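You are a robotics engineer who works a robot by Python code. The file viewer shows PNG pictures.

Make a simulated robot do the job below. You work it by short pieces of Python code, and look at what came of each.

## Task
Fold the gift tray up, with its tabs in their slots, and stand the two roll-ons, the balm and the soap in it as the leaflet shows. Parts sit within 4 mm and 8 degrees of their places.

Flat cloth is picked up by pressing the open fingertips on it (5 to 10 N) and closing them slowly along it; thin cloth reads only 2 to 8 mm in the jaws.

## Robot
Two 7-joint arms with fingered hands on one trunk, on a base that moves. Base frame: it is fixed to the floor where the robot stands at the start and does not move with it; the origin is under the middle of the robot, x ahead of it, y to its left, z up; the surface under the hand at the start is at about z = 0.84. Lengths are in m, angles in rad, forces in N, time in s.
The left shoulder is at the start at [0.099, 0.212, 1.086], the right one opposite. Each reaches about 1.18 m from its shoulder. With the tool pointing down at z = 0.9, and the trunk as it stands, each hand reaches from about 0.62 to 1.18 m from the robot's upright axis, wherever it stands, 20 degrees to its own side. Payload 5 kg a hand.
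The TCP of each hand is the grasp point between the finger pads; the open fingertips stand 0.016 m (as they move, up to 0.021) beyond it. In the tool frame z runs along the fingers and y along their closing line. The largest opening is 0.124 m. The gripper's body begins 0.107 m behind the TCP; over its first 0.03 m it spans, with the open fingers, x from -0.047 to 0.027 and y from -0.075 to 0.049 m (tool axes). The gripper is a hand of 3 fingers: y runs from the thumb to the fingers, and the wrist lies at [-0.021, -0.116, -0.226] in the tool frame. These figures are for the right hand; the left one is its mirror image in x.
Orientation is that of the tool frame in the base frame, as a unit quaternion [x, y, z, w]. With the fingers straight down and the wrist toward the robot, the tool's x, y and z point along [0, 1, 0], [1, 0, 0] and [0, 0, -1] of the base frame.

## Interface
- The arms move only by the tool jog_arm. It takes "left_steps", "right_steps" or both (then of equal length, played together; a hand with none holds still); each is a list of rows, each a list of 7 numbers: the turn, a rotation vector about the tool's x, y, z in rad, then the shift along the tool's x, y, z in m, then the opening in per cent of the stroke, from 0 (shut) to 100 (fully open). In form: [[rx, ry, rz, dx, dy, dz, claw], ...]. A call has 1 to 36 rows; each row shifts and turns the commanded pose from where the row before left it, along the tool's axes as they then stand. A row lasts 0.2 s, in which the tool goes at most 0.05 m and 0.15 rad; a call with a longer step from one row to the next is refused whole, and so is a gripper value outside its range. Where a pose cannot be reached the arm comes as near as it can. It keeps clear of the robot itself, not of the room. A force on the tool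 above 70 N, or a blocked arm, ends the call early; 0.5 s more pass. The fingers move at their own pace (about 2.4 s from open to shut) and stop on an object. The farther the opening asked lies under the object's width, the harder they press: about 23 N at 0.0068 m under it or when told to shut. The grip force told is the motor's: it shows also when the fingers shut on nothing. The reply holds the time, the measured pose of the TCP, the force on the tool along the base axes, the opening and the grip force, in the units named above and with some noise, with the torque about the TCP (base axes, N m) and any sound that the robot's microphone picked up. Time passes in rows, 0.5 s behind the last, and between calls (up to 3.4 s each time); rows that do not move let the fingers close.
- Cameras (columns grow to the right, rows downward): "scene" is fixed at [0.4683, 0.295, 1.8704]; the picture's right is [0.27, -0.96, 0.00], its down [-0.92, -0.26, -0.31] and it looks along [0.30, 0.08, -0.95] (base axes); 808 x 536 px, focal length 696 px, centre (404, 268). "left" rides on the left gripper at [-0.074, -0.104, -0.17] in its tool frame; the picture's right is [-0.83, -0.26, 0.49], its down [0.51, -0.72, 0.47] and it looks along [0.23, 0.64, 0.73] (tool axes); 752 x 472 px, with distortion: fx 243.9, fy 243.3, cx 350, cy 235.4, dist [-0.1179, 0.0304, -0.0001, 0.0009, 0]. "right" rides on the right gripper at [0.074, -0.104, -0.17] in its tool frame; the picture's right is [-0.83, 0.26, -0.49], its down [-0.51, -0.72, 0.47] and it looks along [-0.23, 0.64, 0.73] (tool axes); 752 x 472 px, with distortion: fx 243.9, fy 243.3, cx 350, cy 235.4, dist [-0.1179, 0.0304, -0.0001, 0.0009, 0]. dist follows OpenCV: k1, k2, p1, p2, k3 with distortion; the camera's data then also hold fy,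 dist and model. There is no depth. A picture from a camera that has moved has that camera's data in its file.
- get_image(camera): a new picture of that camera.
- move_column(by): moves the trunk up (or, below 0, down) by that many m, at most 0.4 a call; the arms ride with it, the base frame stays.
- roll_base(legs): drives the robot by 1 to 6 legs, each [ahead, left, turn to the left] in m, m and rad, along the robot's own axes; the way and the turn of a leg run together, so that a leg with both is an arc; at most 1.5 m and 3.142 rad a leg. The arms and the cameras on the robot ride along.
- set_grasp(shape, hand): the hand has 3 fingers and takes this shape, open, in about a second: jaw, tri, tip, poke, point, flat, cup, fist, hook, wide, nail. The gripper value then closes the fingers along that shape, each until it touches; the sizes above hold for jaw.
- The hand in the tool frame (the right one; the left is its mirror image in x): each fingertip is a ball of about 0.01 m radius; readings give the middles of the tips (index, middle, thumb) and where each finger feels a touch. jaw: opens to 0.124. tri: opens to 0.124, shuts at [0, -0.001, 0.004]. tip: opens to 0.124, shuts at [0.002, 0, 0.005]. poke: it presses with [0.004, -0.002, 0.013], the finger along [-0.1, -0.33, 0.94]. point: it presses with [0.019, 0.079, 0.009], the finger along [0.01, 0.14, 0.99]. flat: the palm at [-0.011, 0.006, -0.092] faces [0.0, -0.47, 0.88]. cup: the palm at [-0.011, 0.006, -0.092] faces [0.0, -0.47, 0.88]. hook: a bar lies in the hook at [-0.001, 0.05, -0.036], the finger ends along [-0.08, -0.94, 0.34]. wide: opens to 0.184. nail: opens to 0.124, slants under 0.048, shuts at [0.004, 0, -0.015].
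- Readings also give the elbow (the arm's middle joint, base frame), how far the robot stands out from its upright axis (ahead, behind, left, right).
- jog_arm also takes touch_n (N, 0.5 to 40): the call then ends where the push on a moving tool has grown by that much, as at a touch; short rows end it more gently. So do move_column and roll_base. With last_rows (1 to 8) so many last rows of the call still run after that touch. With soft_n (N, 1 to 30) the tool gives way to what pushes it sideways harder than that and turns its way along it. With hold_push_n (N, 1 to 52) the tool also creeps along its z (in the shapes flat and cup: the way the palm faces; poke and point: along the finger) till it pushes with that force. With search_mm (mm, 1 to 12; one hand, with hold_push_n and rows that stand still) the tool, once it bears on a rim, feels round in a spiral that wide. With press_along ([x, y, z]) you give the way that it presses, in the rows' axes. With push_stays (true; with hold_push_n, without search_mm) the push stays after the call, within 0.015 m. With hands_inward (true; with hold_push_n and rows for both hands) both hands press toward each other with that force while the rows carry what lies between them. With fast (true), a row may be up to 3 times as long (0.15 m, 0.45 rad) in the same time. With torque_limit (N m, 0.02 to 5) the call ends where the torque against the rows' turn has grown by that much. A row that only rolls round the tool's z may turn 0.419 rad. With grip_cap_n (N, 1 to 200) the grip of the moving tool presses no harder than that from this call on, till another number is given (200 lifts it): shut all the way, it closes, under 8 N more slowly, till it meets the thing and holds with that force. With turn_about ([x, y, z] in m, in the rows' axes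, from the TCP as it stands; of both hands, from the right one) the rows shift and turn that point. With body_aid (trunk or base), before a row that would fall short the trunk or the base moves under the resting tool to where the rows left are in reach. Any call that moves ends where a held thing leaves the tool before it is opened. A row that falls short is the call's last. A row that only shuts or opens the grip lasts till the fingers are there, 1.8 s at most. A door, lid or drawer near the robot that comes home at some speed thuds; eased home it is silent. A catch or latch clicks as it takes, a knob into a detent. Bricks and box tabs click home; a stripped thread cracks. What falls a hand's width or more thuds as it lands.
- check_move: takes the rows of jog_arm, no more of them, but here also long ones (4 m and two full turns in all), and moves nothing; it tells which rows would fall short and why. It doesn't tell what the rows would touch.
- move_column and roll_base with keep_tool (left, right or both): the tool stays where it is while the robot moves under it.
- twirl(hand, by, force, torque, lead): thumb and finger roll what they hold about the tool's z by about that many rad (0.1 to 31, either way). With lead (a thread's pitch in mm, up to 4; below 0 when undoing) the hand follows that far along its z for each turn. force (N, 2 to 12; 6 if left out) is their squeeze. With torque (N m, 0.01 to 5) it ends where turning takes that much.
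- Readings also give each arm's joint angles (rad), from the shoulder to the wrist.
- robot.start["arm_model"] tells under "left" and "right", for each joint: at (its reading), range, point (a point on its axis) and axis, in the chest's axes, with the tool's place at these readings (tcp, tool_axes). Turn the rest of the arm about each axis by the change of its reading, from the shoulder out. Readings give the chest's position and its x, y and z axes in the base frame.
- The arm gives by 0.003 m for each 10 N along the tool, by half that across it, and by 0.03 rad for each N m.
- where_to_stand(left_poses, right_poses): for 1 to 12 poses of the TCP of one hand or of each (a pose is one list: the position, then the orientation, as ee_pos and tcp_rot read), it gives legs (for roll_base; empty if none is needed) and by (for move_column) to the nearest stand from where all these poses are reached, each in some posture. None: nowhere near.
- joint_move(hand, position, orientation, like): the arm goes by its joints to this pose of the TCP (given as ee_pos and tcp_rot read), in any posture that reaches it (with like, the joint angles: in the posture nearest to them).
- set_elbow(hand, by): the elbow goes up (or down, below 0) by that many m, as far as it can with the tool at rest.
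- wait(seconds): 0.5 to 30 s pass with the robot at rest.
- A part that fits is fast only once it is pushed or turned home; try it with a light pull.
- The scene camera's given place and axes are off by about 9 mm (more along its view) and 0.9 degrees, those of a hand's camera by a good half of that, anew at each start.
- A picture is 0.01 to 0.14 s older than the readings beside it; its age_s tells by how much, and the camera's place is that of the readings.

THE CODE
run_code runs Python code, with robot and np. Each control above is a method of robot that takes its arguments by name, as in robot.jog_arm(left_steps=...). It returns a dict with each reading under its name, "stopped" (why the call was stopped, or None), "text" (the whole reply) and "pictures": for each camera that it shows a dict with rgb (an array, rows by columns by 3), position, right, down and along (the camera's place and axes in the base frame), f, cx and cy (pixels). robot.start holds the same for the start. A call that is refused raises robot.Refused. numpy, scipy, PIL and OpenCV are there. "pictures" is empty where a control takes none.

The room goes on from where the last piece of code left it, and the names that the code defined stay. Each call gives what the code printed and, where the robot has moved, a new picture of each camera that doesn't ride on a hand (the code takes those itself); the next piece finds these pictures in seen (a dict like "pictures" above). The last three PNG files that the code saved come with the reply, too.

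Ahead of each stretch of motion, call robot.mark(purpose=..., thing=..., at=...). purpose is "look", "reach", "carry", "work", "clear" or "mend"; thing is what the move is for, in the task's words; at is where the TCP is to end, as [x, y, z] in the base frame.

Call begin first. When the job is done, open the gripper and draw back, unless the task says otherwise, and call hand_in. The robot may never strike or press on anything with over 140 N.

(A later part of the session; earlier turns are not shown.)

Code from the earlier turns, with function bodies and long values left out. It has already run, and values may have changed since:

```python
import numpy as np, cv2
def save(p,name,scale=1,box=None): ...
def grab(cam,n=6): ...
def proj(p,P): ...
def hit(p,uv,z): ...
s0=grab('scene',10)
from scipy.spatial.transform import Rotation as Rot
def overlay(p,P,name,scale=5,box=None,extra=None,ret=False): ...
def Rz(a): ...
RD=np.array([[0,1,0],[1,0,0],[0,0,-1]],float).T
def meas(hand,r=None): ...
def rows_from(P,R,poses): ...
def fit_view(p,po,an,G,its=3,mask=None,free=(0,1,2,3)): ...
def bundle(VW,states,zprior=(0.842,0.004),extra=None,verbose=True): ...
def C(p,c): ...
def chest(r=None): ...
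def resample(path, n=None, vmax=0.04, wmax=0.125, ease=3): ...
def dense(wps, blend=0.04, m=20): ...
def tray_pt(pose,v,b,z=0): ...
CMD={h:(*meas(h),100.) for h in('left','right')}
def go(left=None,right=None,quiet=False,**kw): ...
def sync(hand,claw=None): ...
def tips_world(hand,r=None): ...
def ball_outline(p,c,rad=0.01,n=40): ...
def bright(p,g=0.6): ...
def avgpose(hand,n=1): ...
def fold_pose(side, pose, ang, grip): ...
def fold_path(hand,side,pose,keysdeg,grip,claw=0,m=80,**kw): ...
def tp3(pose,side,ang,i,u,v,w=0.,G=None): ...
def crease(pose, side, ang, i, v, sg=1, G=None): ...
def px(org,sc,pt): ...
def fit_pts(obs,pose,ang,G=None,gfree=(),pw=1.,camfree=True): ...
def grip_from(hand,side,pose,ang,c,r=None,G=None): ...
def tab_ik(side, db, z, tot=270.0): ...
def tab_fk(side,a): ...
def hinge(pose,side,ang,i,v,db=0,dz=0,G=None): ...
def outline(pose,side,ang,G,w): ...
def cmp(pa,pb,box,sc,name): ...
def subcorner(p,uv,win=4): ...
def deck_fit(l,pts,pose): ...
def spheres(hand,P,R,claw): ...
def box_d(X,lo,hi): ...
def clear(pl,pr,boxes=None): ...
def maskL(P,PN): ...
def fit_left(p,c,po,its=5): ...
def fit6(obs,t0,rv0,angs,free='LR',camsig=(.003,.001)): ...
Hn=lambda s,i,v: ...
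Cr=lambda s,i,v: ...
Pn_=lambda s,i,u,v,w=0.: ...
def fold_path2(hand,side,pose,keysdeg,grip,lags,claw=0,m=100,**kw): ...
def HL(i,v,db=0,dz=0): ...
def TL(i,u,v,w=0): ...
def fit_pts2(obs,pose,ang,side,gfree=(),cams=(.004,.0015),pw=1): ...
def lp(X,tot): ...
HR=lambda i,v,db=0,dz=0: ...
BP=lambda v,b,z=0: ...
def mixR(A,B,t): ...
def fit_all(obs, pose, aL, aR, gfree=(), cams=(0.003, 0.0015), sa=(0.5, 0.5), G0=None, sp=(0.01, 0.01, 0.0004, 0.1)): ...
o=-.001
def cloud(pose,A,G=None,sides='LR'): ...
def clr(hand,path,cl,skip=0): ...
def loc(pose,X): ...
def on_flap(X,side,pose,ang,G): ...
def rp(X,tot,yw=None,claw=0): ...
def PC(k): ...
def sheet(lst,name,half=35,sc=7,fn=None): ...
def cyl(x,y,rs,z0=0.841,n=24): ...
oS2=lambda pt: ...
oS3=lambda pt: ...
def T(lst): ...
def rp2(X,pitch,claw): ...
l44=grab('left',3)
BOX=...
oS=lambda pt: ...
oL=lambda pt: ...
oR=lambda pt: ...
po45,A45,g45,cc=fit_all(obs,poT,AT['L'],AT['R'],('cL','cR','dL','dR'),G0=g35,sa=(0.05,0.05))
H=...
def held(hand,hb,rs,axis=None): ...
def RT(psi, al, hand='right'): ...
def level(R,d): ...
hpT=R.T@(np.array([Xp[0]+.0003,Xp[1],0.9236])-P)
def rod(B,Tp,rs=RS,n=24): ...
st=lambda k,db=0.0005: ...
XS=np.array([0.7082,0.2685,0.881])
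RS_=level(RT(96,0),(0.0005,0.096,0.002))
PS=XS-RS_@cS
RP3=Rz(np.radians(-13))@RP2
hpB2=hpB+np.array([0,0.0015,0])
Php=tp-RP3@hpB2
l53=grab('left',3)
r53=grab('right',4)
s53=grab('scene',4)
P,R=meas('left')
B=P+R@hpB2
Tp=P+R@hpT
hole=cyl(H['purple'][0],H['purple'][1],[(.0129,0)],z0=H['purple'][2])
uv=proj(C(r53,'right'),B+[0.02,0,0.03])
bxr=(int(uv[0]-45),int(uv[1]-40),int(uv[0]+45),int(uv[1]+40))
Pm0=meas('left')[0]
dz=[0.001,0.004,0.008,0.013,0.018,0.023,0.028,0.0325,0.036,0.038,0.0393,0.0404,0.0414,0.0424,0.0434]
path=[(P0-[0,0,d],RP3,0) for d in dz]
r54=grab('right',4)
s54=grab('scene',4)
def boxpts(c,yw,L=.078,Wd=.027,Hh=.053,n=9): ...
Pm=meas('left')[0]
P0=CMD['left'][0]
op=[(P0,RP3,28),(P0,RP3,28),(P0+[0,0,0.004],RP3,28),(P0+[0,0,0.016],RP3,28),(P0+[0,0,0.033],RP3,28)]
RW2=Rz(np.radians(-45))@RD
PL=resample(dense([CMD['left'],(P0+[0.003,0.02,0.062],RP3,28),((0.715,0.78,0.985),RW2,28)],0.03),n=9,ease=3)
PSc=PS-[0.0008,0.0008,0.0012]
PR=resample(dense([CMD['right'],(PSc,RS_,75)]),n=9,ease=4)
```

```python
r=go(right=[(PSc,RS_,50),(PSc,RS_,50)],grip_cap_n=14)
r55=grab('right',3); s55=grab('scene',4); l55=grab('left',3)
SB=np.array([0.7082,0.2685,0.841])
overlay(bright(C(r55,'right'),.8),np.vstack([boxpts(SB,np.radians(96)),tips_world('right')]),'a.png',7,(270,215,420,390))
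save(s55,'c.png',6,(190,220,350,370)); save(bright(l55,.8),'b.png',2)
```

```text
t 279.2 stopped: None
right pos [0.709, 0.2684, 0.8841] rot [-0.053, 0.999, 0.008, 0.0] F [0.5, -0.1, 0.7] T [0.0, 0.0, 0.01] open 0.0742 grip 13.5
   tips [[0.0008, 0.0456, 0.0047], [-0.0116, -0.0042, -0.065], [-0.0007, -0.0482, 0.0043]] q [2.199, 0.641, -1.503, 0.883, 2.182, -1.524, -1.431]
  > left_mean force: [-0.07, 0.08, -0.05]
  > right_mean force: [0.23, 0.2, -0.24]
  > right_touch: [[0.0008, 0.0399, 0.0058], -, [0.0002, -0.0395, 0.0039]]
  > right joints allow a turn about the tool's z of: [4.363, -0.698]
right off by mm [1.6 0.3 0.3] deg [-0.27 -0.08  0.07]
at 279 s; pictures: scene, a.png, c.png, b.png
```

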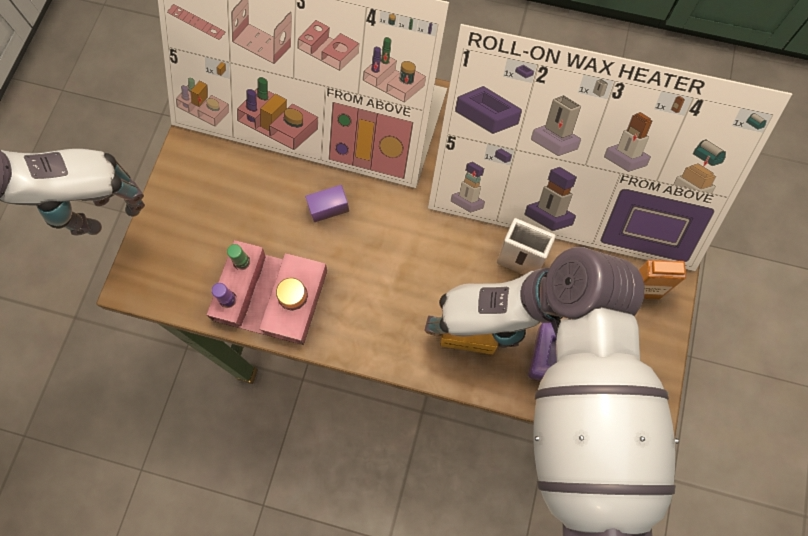

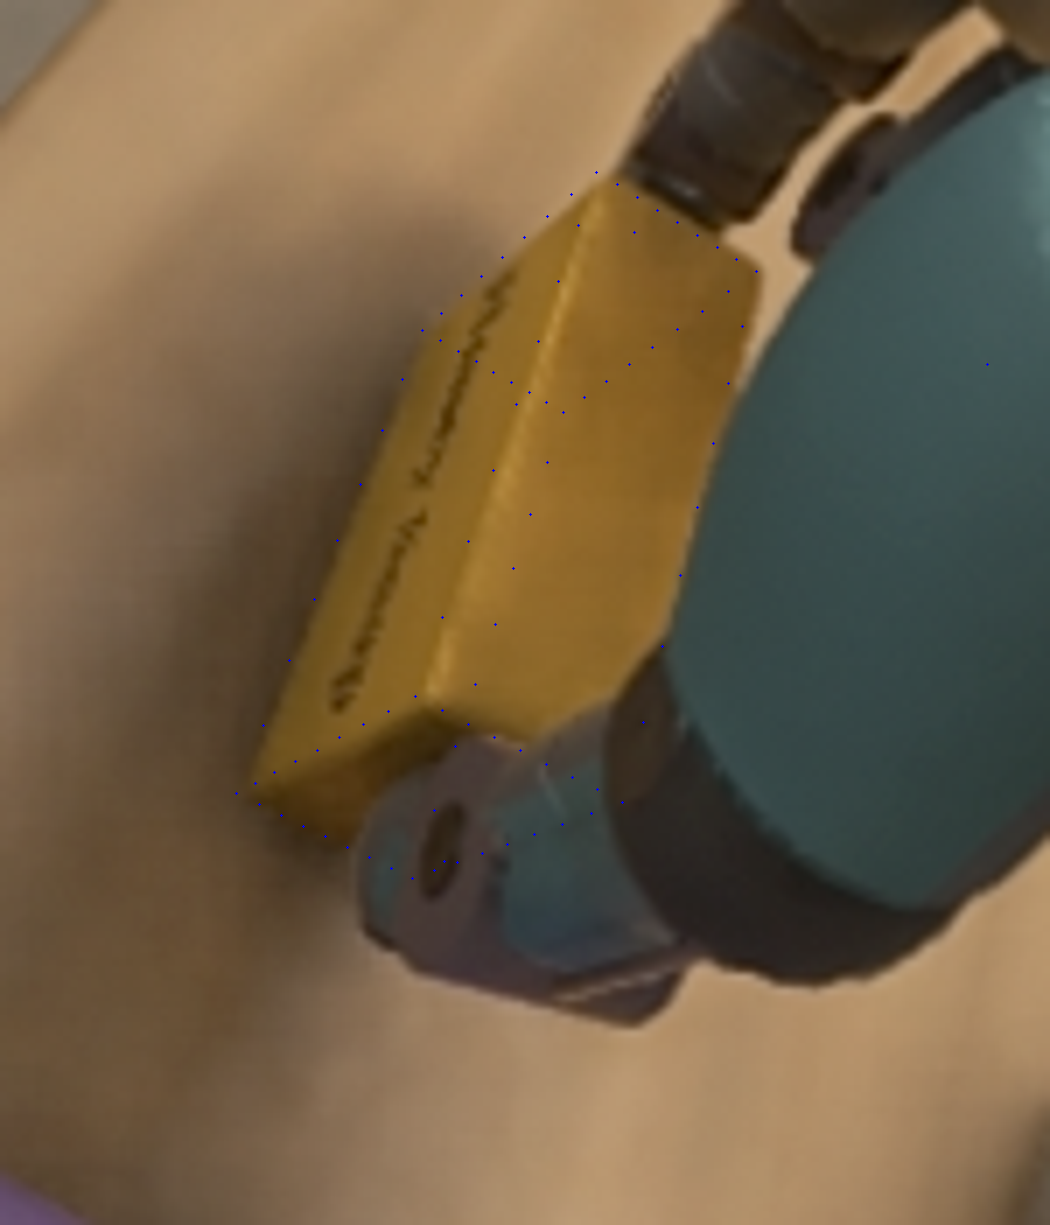

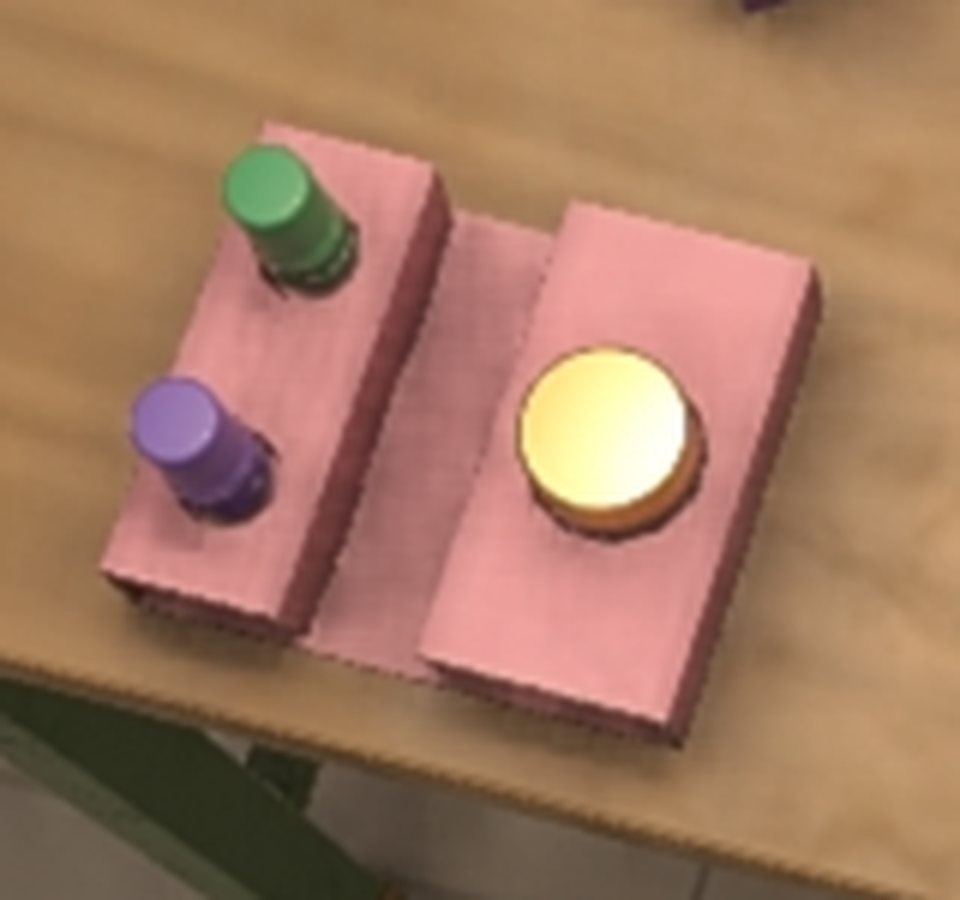

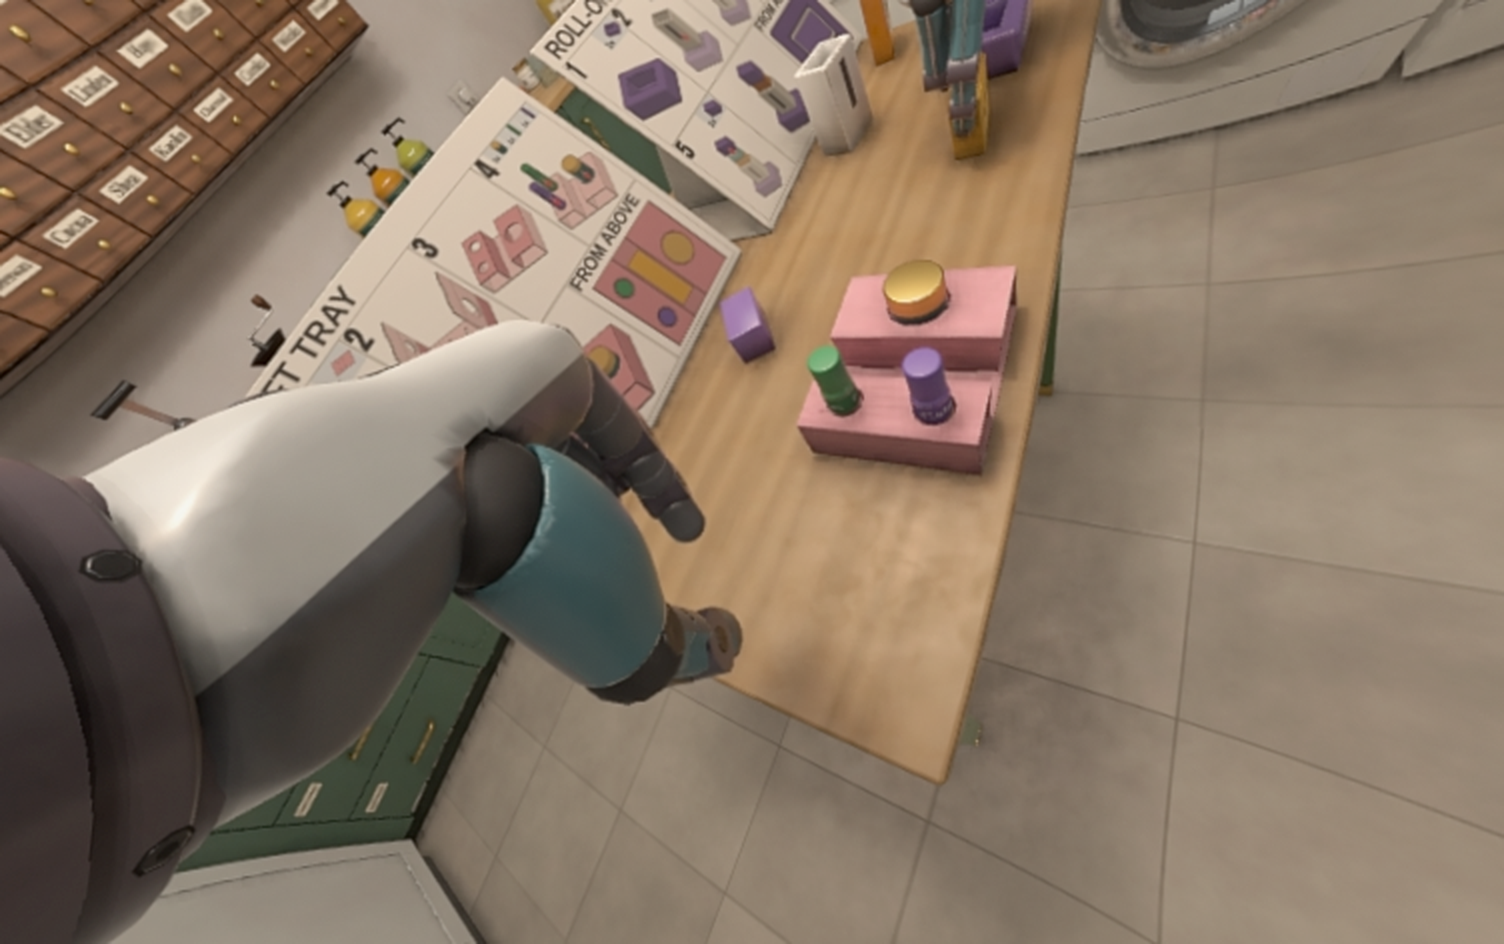

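```python
P,R=meas('right'); SB=SB+[0.0007,0,0]; hs=R.T@(SB-P); hsR=R.T@Rz(np.radians(96))
RS2=Rz(po45[3]-np.radians(96))@RS_
ts=tray_pt(po45,0,0.0082,0); ts[2]=0.8845; Ph=ts-RS2@hs
P0=CMD['right'][0]
wr=[CMD['right'],(P0+[0,0,0.075],RS_,50),((0.70,0.53,0.962),RS2,50),(Ph+[0,0,0.03],RS2,50),(Ph,RS2,50)]
PR=resample(dense(wr,0.025),vmax=0.028,wmax=0.12,ease=4); print(len(PR),Ph)
BOX.pop('soap',None); BOX['purple']=([0.658,0.612,0.84],[0.68,0.634,0.926]); BOX['balm']=([0.678,0.512,0.84],[0.72,0.554,0.898])
clear([CMD['left']],PR+[(Ph-[0,0,0.041],RS2,70)]); print([np.round((p[0]+p[1]@hs),3)[1:].tolist() for p in PR])
ck=robot.check_move(right_steps=rows_from(*CMD['right'][:2],PR))['text']; print(ck[:100])
if ck.startswith('every row'):
    robot.mark(purpose='carry',thing='soap',at=(Ph-[0,0,0.041]).tolist())
    r=go(right=PR)
    r56=grab('right',3); l56=grab('left',3); s56=grab('scene',4)
    def soap_now():
        P,R=meas('right'); X=P+R@hs; return X,(boxpts(np.zeros(3),0)@(R@hsR).T+X)
    X,bp=soap_now(); print('soap in tray frame',(loc(po45,X)*1000).round(1),np.degrees(Rot.from_matrix(meas('right')[1]@hsR).as_rotvec()).round(1))
    edges=np.array([tp3(po45,s,A45[s],1,g45['d'+s],v,o,g45) for s in 'LR' for v in np.linspace(-.06,.06,25)])
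    overlay(bright(C(r56,'right'),.8),bp,'a.png',6,(250,215,420,410),extra=proj(C(r56,'right'),edges))
    overlay(bright(C(l56,'left'),.8),bp,'b.png',9,(395,110,520,240),extra=proj(C(l56,'left'),edges))
```

```text
22 [0.69859007 0.58298683 0.92759885]
hands [393, 390, 387, 379, 360, 343, 326, 310, 295, 280, 266, 253, 240, 227, 212, 199, 179, 143, 114, 101, 104, 107, 123]
L [124, 124, 124, 124, 124, 124, 124, 124, 124, 124, 124, 124, 124, 124, 124, 124, 124, 124, 124, 124, 124, 124, 124]
R [32, 43, 54, 75, 94, 100, 101, 101, 101, 99, 87, 76, 66, 59, 54, 51, 49, 48, 40, 21, 15, 15, 16]
[[0.268, 0.848], [0.268, 0.861], [0.268, 0.882], [0.273, 0.908], [0.292, 0.916], [0.31, 0.916], [0.329, 0.916], [0.347, 0.917], [0.365, 0.917], [0.384, 0.917], [0.402, 0.917], [0.42, 0.918], [0.439, 0.918], [0.457, 0.918], [0.476, 0.918], [0.494, 0.918], [0.513, 0.919], [0.539, 0.918], [0.566, 0.916], [0.582, 0.905], [0.583, 0.891], [0.583, 0.885]]
every row is in reach
right fingertips at the last pose, as now bent (base frame): [[0.745, 0.585, 0
t 284.1 stopped: None
right pos [0.6986, 0.5831, 0.9286] rot [0.706, 0.708, 0.006, 0.01] F [0.5, 0.3, -0.6] T [0.01, 0.0, -0.02] open 0.074 grip 13.8
   tips [[0.0011, 0.0452, 0.0055], [-0.0118, -0.0027, -0.0721], [0.001, -0.0477, 0.0035]] q [2.569, 0.354, -1.962, 1.517, 1.276, -1.084, 1.29]
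  > right_touch: [[-0.0002, 0.0392, 0.0052], -, [0.0013, -0.0399, 0.004]]
  > right joints allow a turn about the tool's z of: [2.094, -2.443]
right off by mm [0.  0.1 1. ] deg [-0.33 -0.1  -0.14]
soap in tray frame [ 0.1  8.1 43.3] [-0.3 -0.4  0.1]
at 284 s; pictures: scene, a.png, b.png
```

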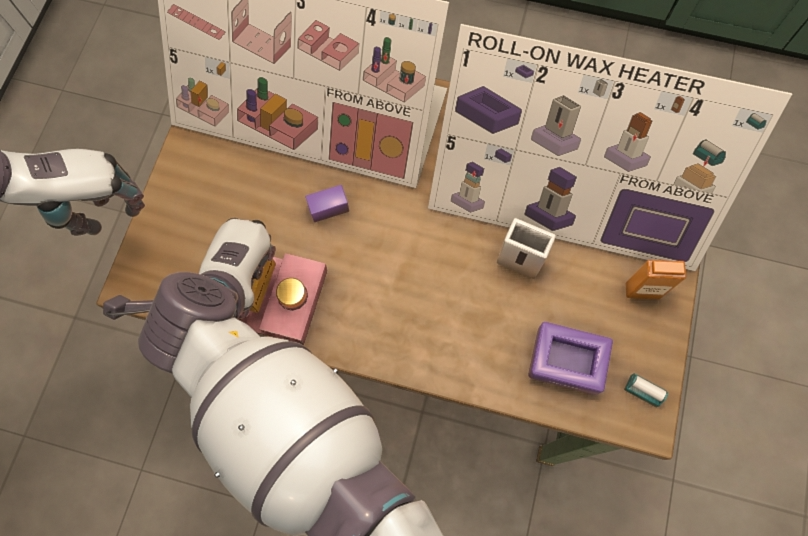

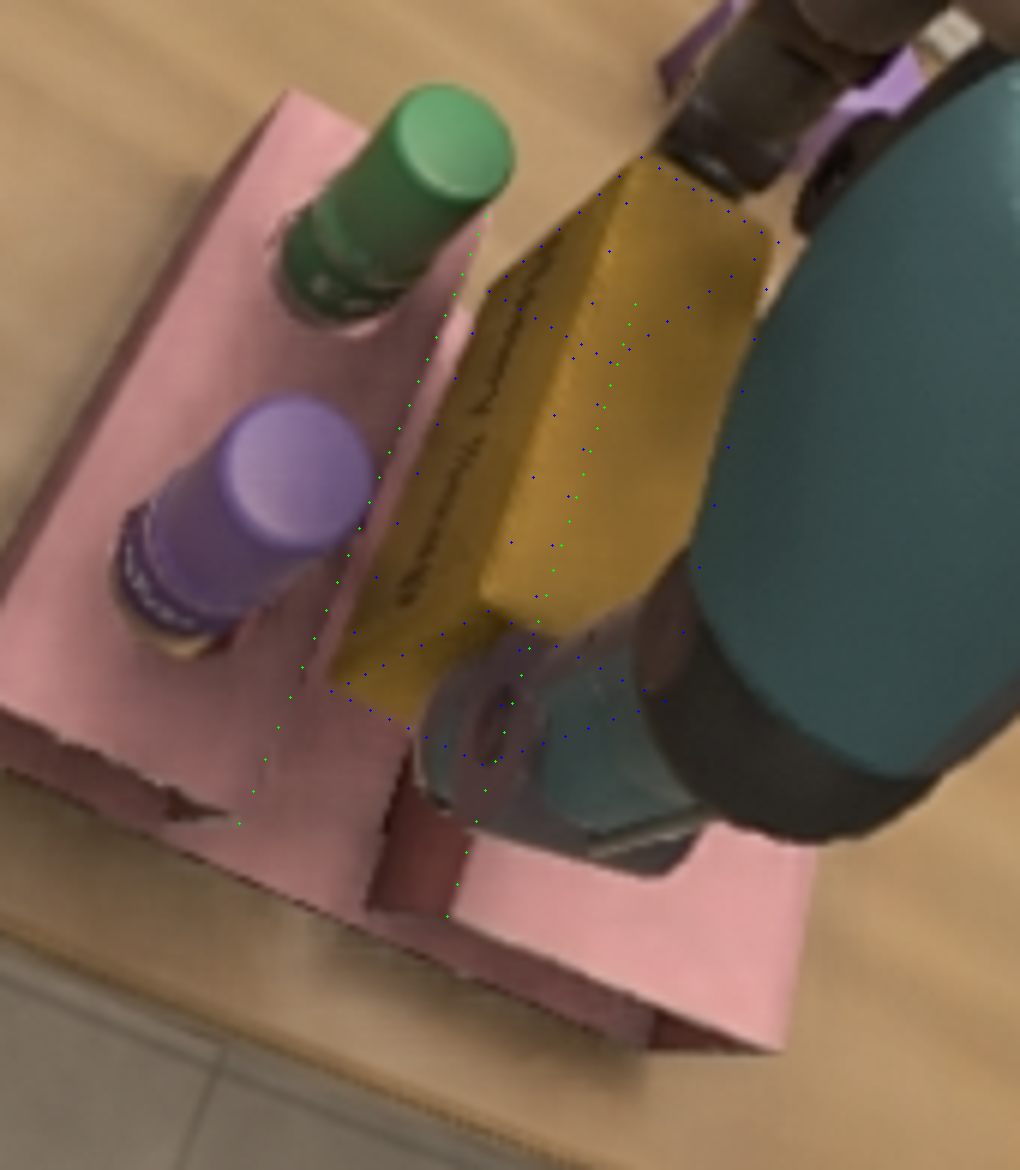

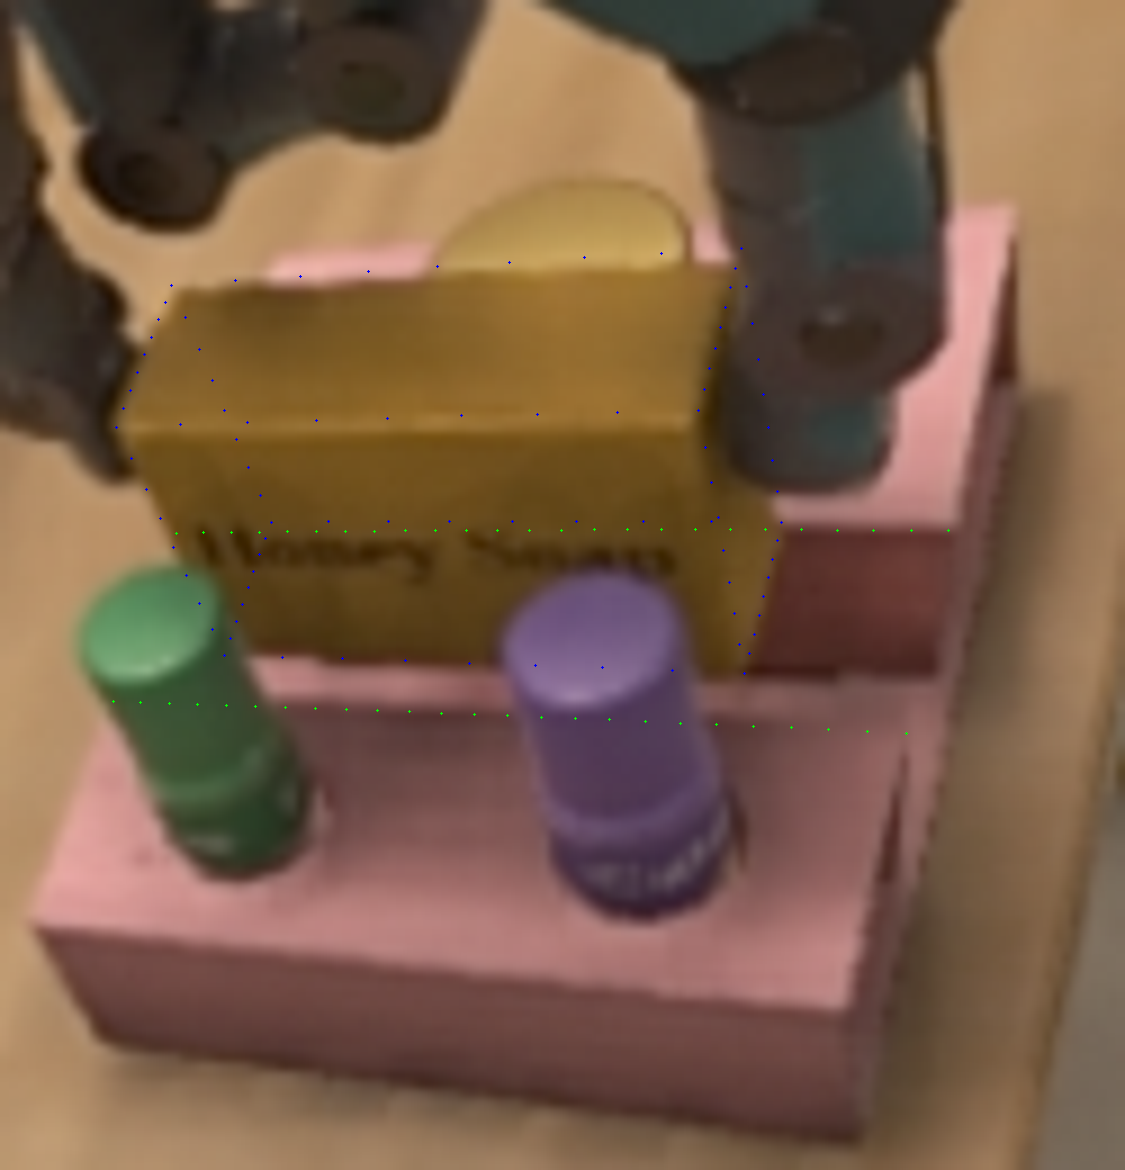

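```python
P0=CMD['right'][0]; Pm0=meas('right')[0]
dz=[0.001,0.004,0.008,0.013,0.018,0.023,0.028,0.033,0.037,0.0395,0.041,0.0422,0.0432,0.0442,0.0452,0.046]
path=[(P0+[0,0.0002,-d],RS2,50) for d in dz]
r=go(right=path,touch_n=3)
X,bp=soap_now(); print('soap in tray frame',(loc(po45,X)*1000).round(1))
r57=grab('right',3); l57=grab('left',3)
overlay(bright(C(r57,'right'),.8),bp,'a.png',6,(230,195,420,410),extra=proj(C(r57,'right'),edges))
overlay(bright(C(l57,'left'),.8),bp,'b.png',9,(395,110,520,240),extra=proj(C(l57,'left'),edges))
```

```text
t 287.2 stopped: stopped in row 13 (right hand): the force on the tool changed by as much as was asked; the commanded pose now lies on the row's line, as far along as the tool got
right pos [0.6999, 0.5834, 0.888] rot [0.706, 0.709, 0.004, 0.01] F [-1.0, 0.1, -0.6] T [0.0, 0.04, -0.04] open 0.074 grip 14.0
   tips [[0.0011, 0.0452, 0.0055], [-0.0118, -0.0027, -0.0721], [0.0, -0.0476, 0.0045]] q [2.517, 0.351, -1.977, 1.52, 1.218, -1.058, 1.33]
  > right_touch: [[0.0001, 0.0401, 0.005], -, [-0.0002, -0.0395, 0.0038]]
  > right joints allow a turn about the tool's z of: [1.745, -2.443]
  > stopped in row 13 (right hand): the force on the tool changed by as much as was asked; the commanded pose now lies on the row's line, as far along as the tool got
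right off by mm [1.3 0.2 6.4] deg [-0.49  0.06 -0.06]
soap in tray frame [1.3 8.2 2.7]
at 287 s; pictures: scene, a.png, b.png
```

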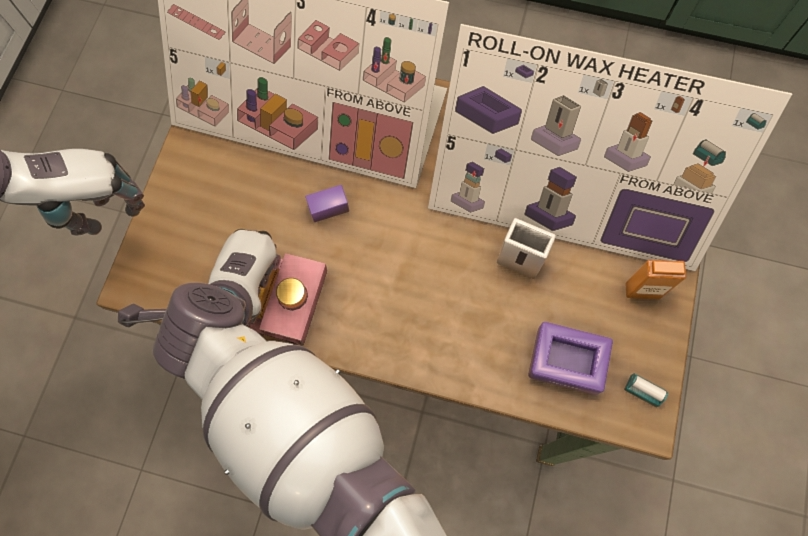

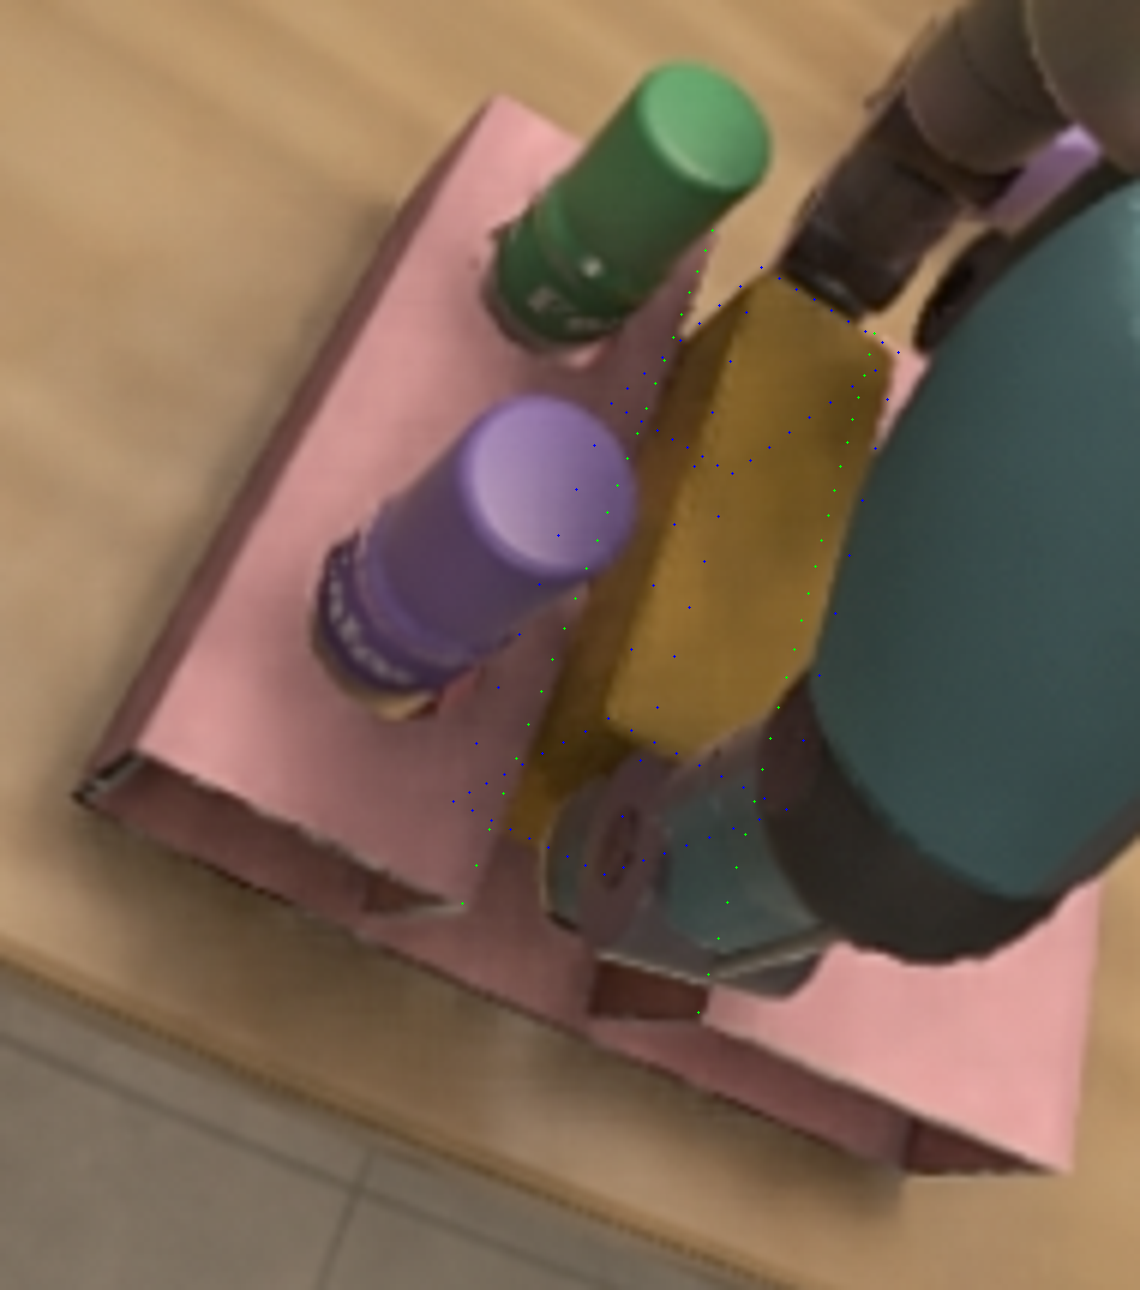

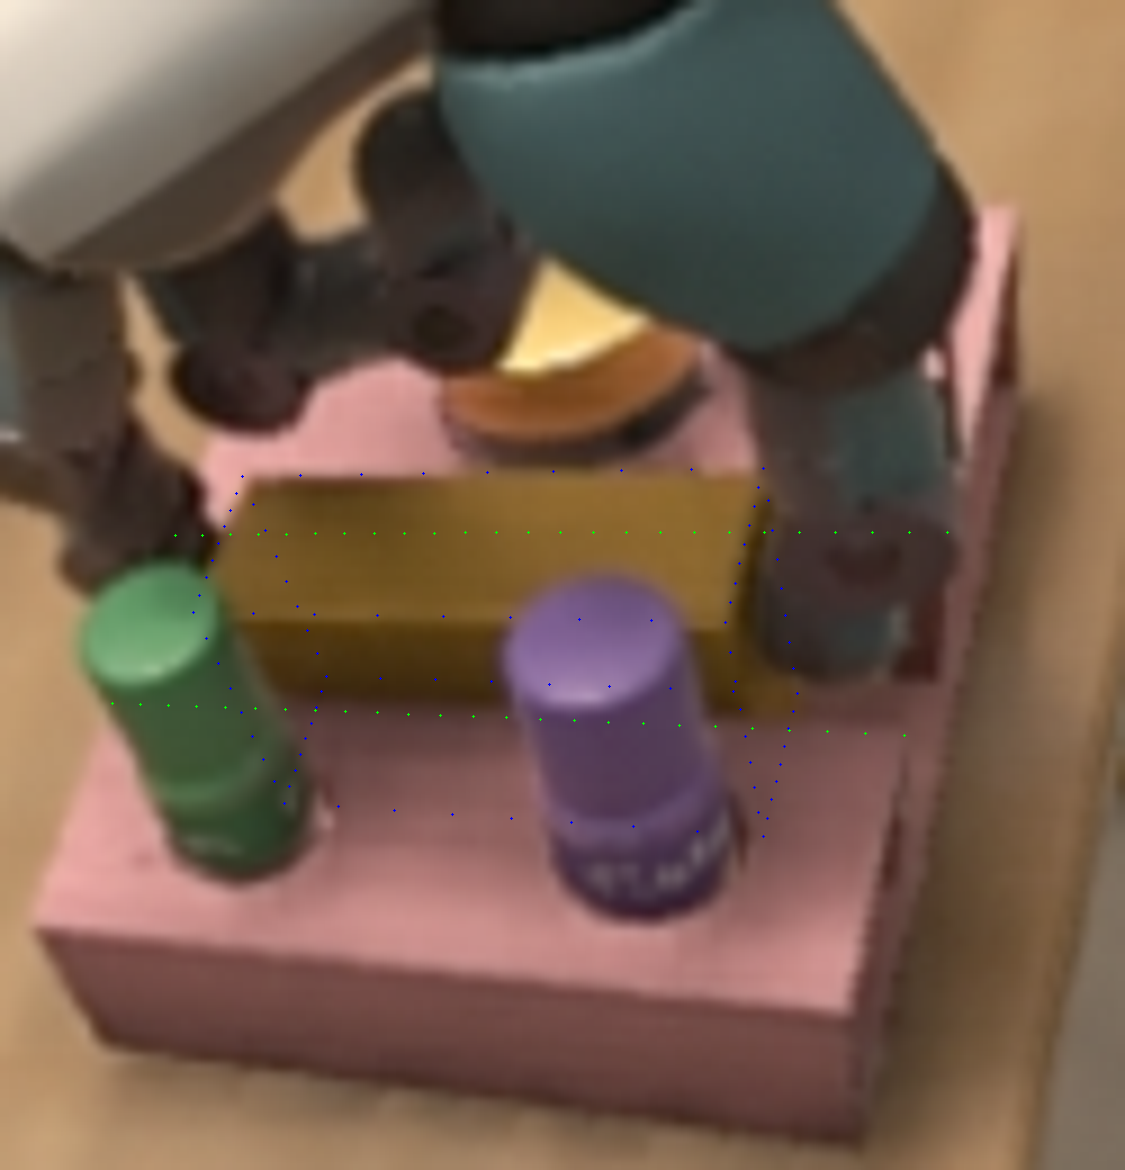

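```python
Pm=meas('right')[0]; CMD['right']=(Pm+[-0.0012,-0.0002,-0.001],RS2,50); P0=CMD['right'][0]+[-0.0005,0,-0.001]
op=[(P0,RS2,50),(P0,RS2,72),(P0,RS2,72),(P0+[0,0,0.005],RS2,72),(P0+[0,0,0.018],RS2,72),(P0+[0,0,0.036],RS2,72),(P0+[0,0,0.054],RS2,72)]
RE=Rz(np.radians(35))@RD
wr=[op[-1],(P0+[0,-0.01,0.10],RS2,72),((0.62,0.40,1.02),RE,72)]
PR=resample(dense(wr,0.04),vmax=0.032,ease=3); n=len(PR)
PL=resample(dense([CMD['left'],((0.63,0.80,1.02),RW2,72)]),n=n,ease=3)
clear(PL,PR)
ck=robot.check_move(left_steps=rows_from(*CMD['left'][:2],[CMD['left']]*7+PL),right_steps=rows_from(*CMD['right'][:2],op+PR))['text']; print(ck[:60])
robot.mark(purpose='clear',thing='soap',at=list(wr[-1][0]))
r=go(right=op)
if ck.startswith('every row') and not r['stopped']:
    r=go(left=PL,right=PR)
s58=grab('scene',6); l58=grab('left',4); r58=grab('right',4)
save(s58,'a.png',7,(190,220,350,370)); save(bright(l58,.8),'b.png',2); save(bright(r58,.8),'c.png',2)
```

```text
hands [103, 106, 133, 171, 192, 214, 235, 257, 272, 279]
L [125, 126, 128, 131, 134, 135, 137, 140, 142, 142]
R [25, 40, 64, 81, 85, 91, 101, 114, 124, 130]
every row is in reach
left fingertips at the last pose, as n
t 289.8 stopped: None
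right pos [0.6992, 0.5831, 0.9396] rot [0.706, 0.708, 0.006, 0.012] F [-0.6, 0.4, -0.2] T [-0.03, -0.01, -0.01] open 0.09 grip 0.1
   tips [[-0.0006, 0.0557, 0.0056], [-0.0127, -0.0042, -0.0561], [0.0002, -0.0554, 0.004]] q [2.569, 0.356, -1.941, 1.51, 1.283, -1.1, 1.274]
  > right joints allow a turn about the tool's z of: [2.094, -2.443]
right off by mm [ 1.  -0.1 -0.4] deg [-0.49 -0.27 -0.14]
t 292.3 stopped: None
left pos [0.6295, 0.8001, 1.0208] rot [0.925, 0.38, 0.002, -0.003] F [-0.6, -0.6, -0.1] T [0.0, 0.03, 0.0] open 0.087 grip 0.0
   tips [[0.0006, 0.053, 0.0054], [0.0132, -0.0047, -0.0569], [0.0004, -0.054, 0.004]] q [1.936, 0.82, -0.817, 1.581, 1.459, -1.485, -0.14]
right pos [0.621, 0.4012, 1.0203] rot [0.461, 0.887, -0.002, 0.001] F [-0.4, 0.8, 0.6] T [-0.04, -0.02, 0.02] open 0.0899 grip 0.1
   tips [[-0.0006, 0.0557, 0.0056], [-0.0127, -0.0042, -0.0561], [0.0002, -0.0554, 0.004]] q [2.611, 0.829, -1.803, 1.712, 1.672, -0.986, 0.295]
  > left joints allow a turn about the tool's z of: [2.443, -3.316]
  > right joints allow a turn about the tool's z of: [3.142, -2.793]
left off by mm [-0.5  0.1  0.8] deg [ 0.41 -0.08 -0.33]
right off by mm [1.  1.2 0.3] deg [-0.26  0.    0.08]
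at 292 s; pictures: scene, a.png, b.png, c.png
```

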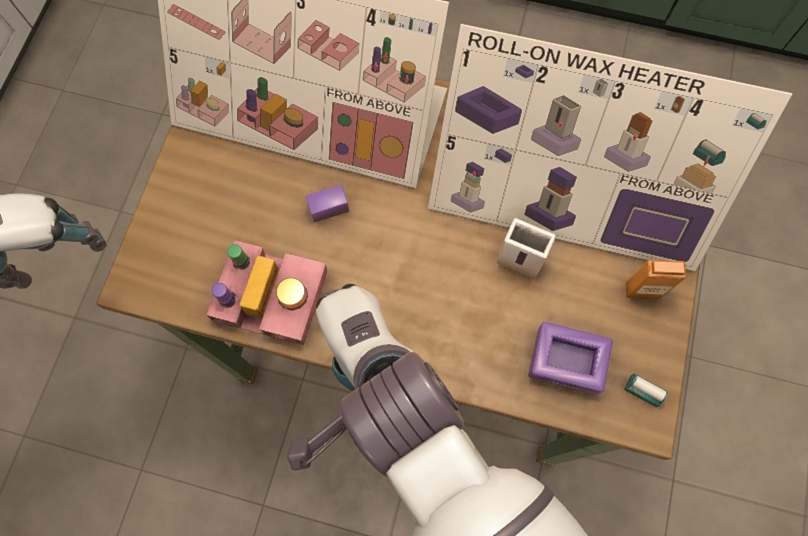

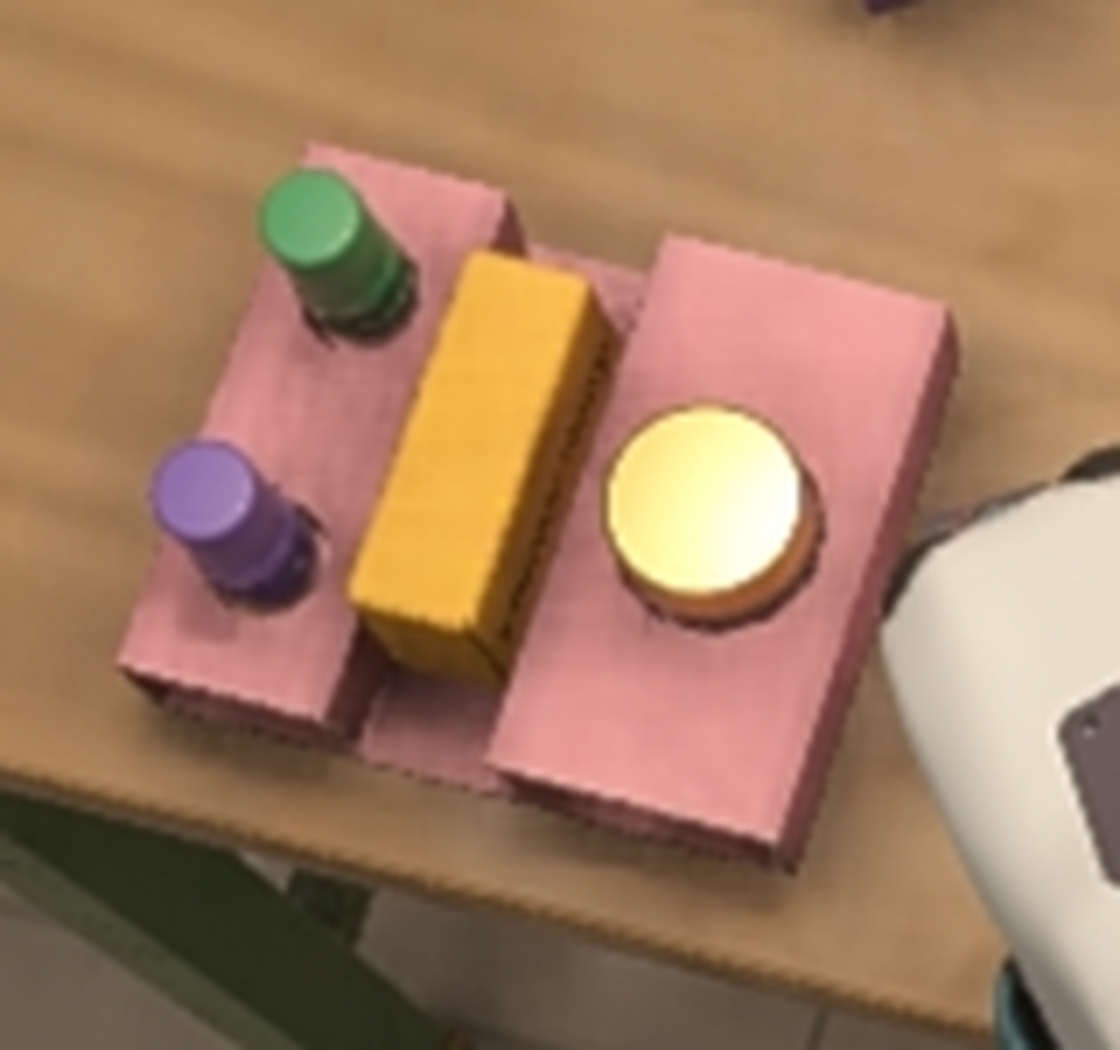

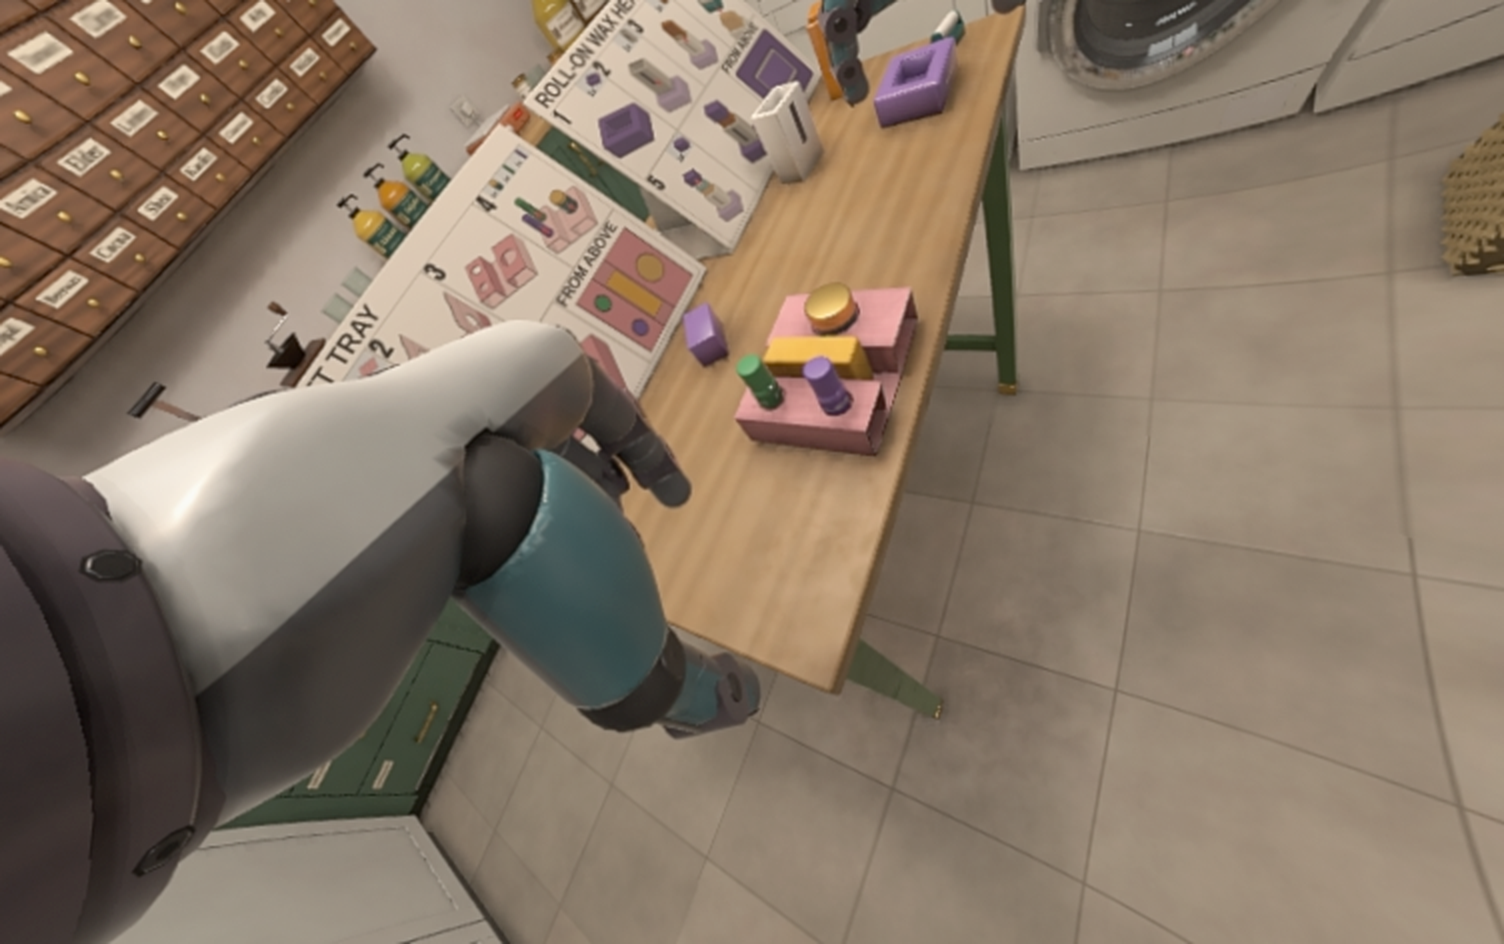

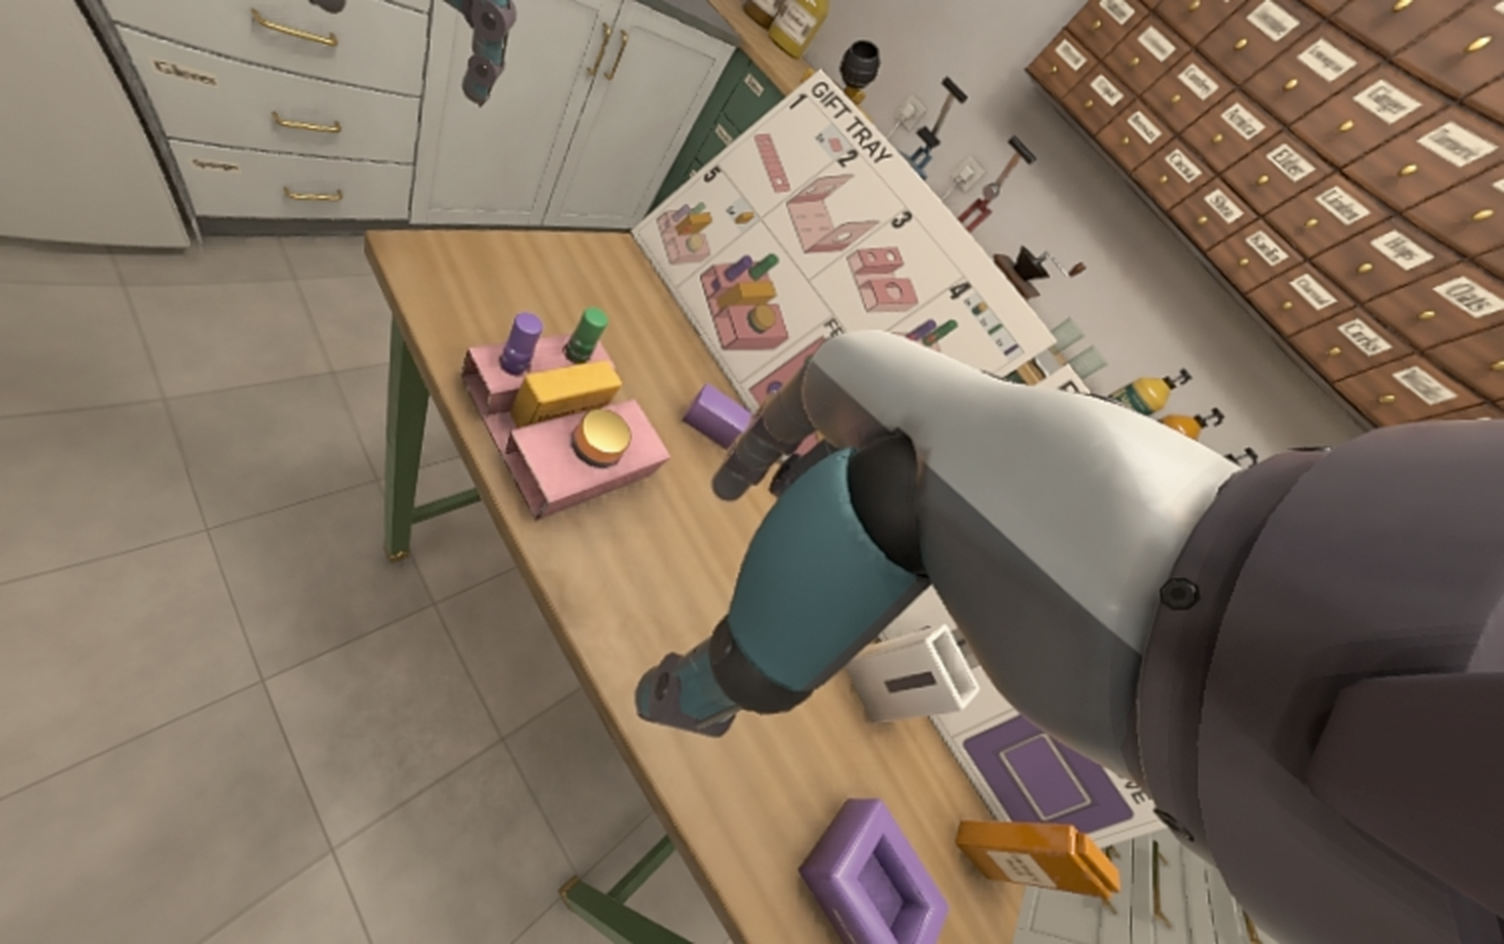

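```python
ps=C(s58,'scene'); oS=lambda pt:px((190,220),7,pt)
nom={'green':(30,49.6),'purple':(-30,49.6),'balm':(0,-40.4),'soap':(0,9.3)}
for k,uv,z in[('green',(311,218),.9258),('purple',(204,489),.9258),('balm',(705,500),.8982)]:
    q=loc(po45,hit(ps,oS(uv),z))[:2]*1000; print(k,q.round(1),'off',(q-nom[k]).round(1))
cs=np.array([loc(po45,hit(ps,oS(q),.8962)) for q in[(472,248),(592,275),(466,629),(347,600)]])[:,:2]*1000
print('soap',cs.mean(0).round(1),'off',(cs.mean(0)-nom['soap']).round(1),'yaw',np.degrees(np.arctan2(*((cs[0]+cs[1]-cs[2]-cs[3])[::-1]))).round(1))
print('tray corners',np.array([loc(po45,hit(ps,oS(q),.8783)) for q in[(309,141),(118,663),(948,304),(780,845)]])[:,:2].round(4)*1000)
allm=np.vstack([st('green',0.0019),st('purple',0.0019),boxpts(tray_pt(po45,0,.0093,.001),po45[3]),cyl(*tray_pt(po45,0,-.0404)[:2],[(.0206,.055)],z0=.8432)])
overlay(bright(C(r58,'right'),.8),allm,'a.png',9,(220,145,345,265))
# the leaflet's plan view, straightened
src=np.float32([[569,160],[735,30],[817,193],[660,295]])/2-.25
M=cv2.getPerspectiveTransform(src,np.float32([[50,50],[50+713,50],[50+713,650],[50,650]]))
save(cv2.warpPerspective(l44['rgb'],M,(813,700),flags=cv2.INTER_CUBIC),'b.png')
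d=np.abs(s58['rgb'].astype(int)*1.0-s0['rgb']*np.median(s58['rgb']/np.maximum(s0['rgb'],1))).max(2)
save(np.hstack([s0['rgb'][100:470,90:730],s58['rgb'][100:470,90:730]]),'c.png',1.3)
```

```text
green [30.7 47.2] off [ 0.7 -2.4]
purple [-29.2  48.8] off [ 0.8 -0.8]
balm [  0.8 -42. ] off [ 0.8 -1.6]
soap [2.  9.8] off [2.  0.5] yaw -0.4
tray corners [[ 60.4  70.1]
 [-59.3  70.1]
 [ 60.2 -73.7]
 [-60.7 -74.6]]
at 292 s; pictures: a.png, b.png, c.png
```

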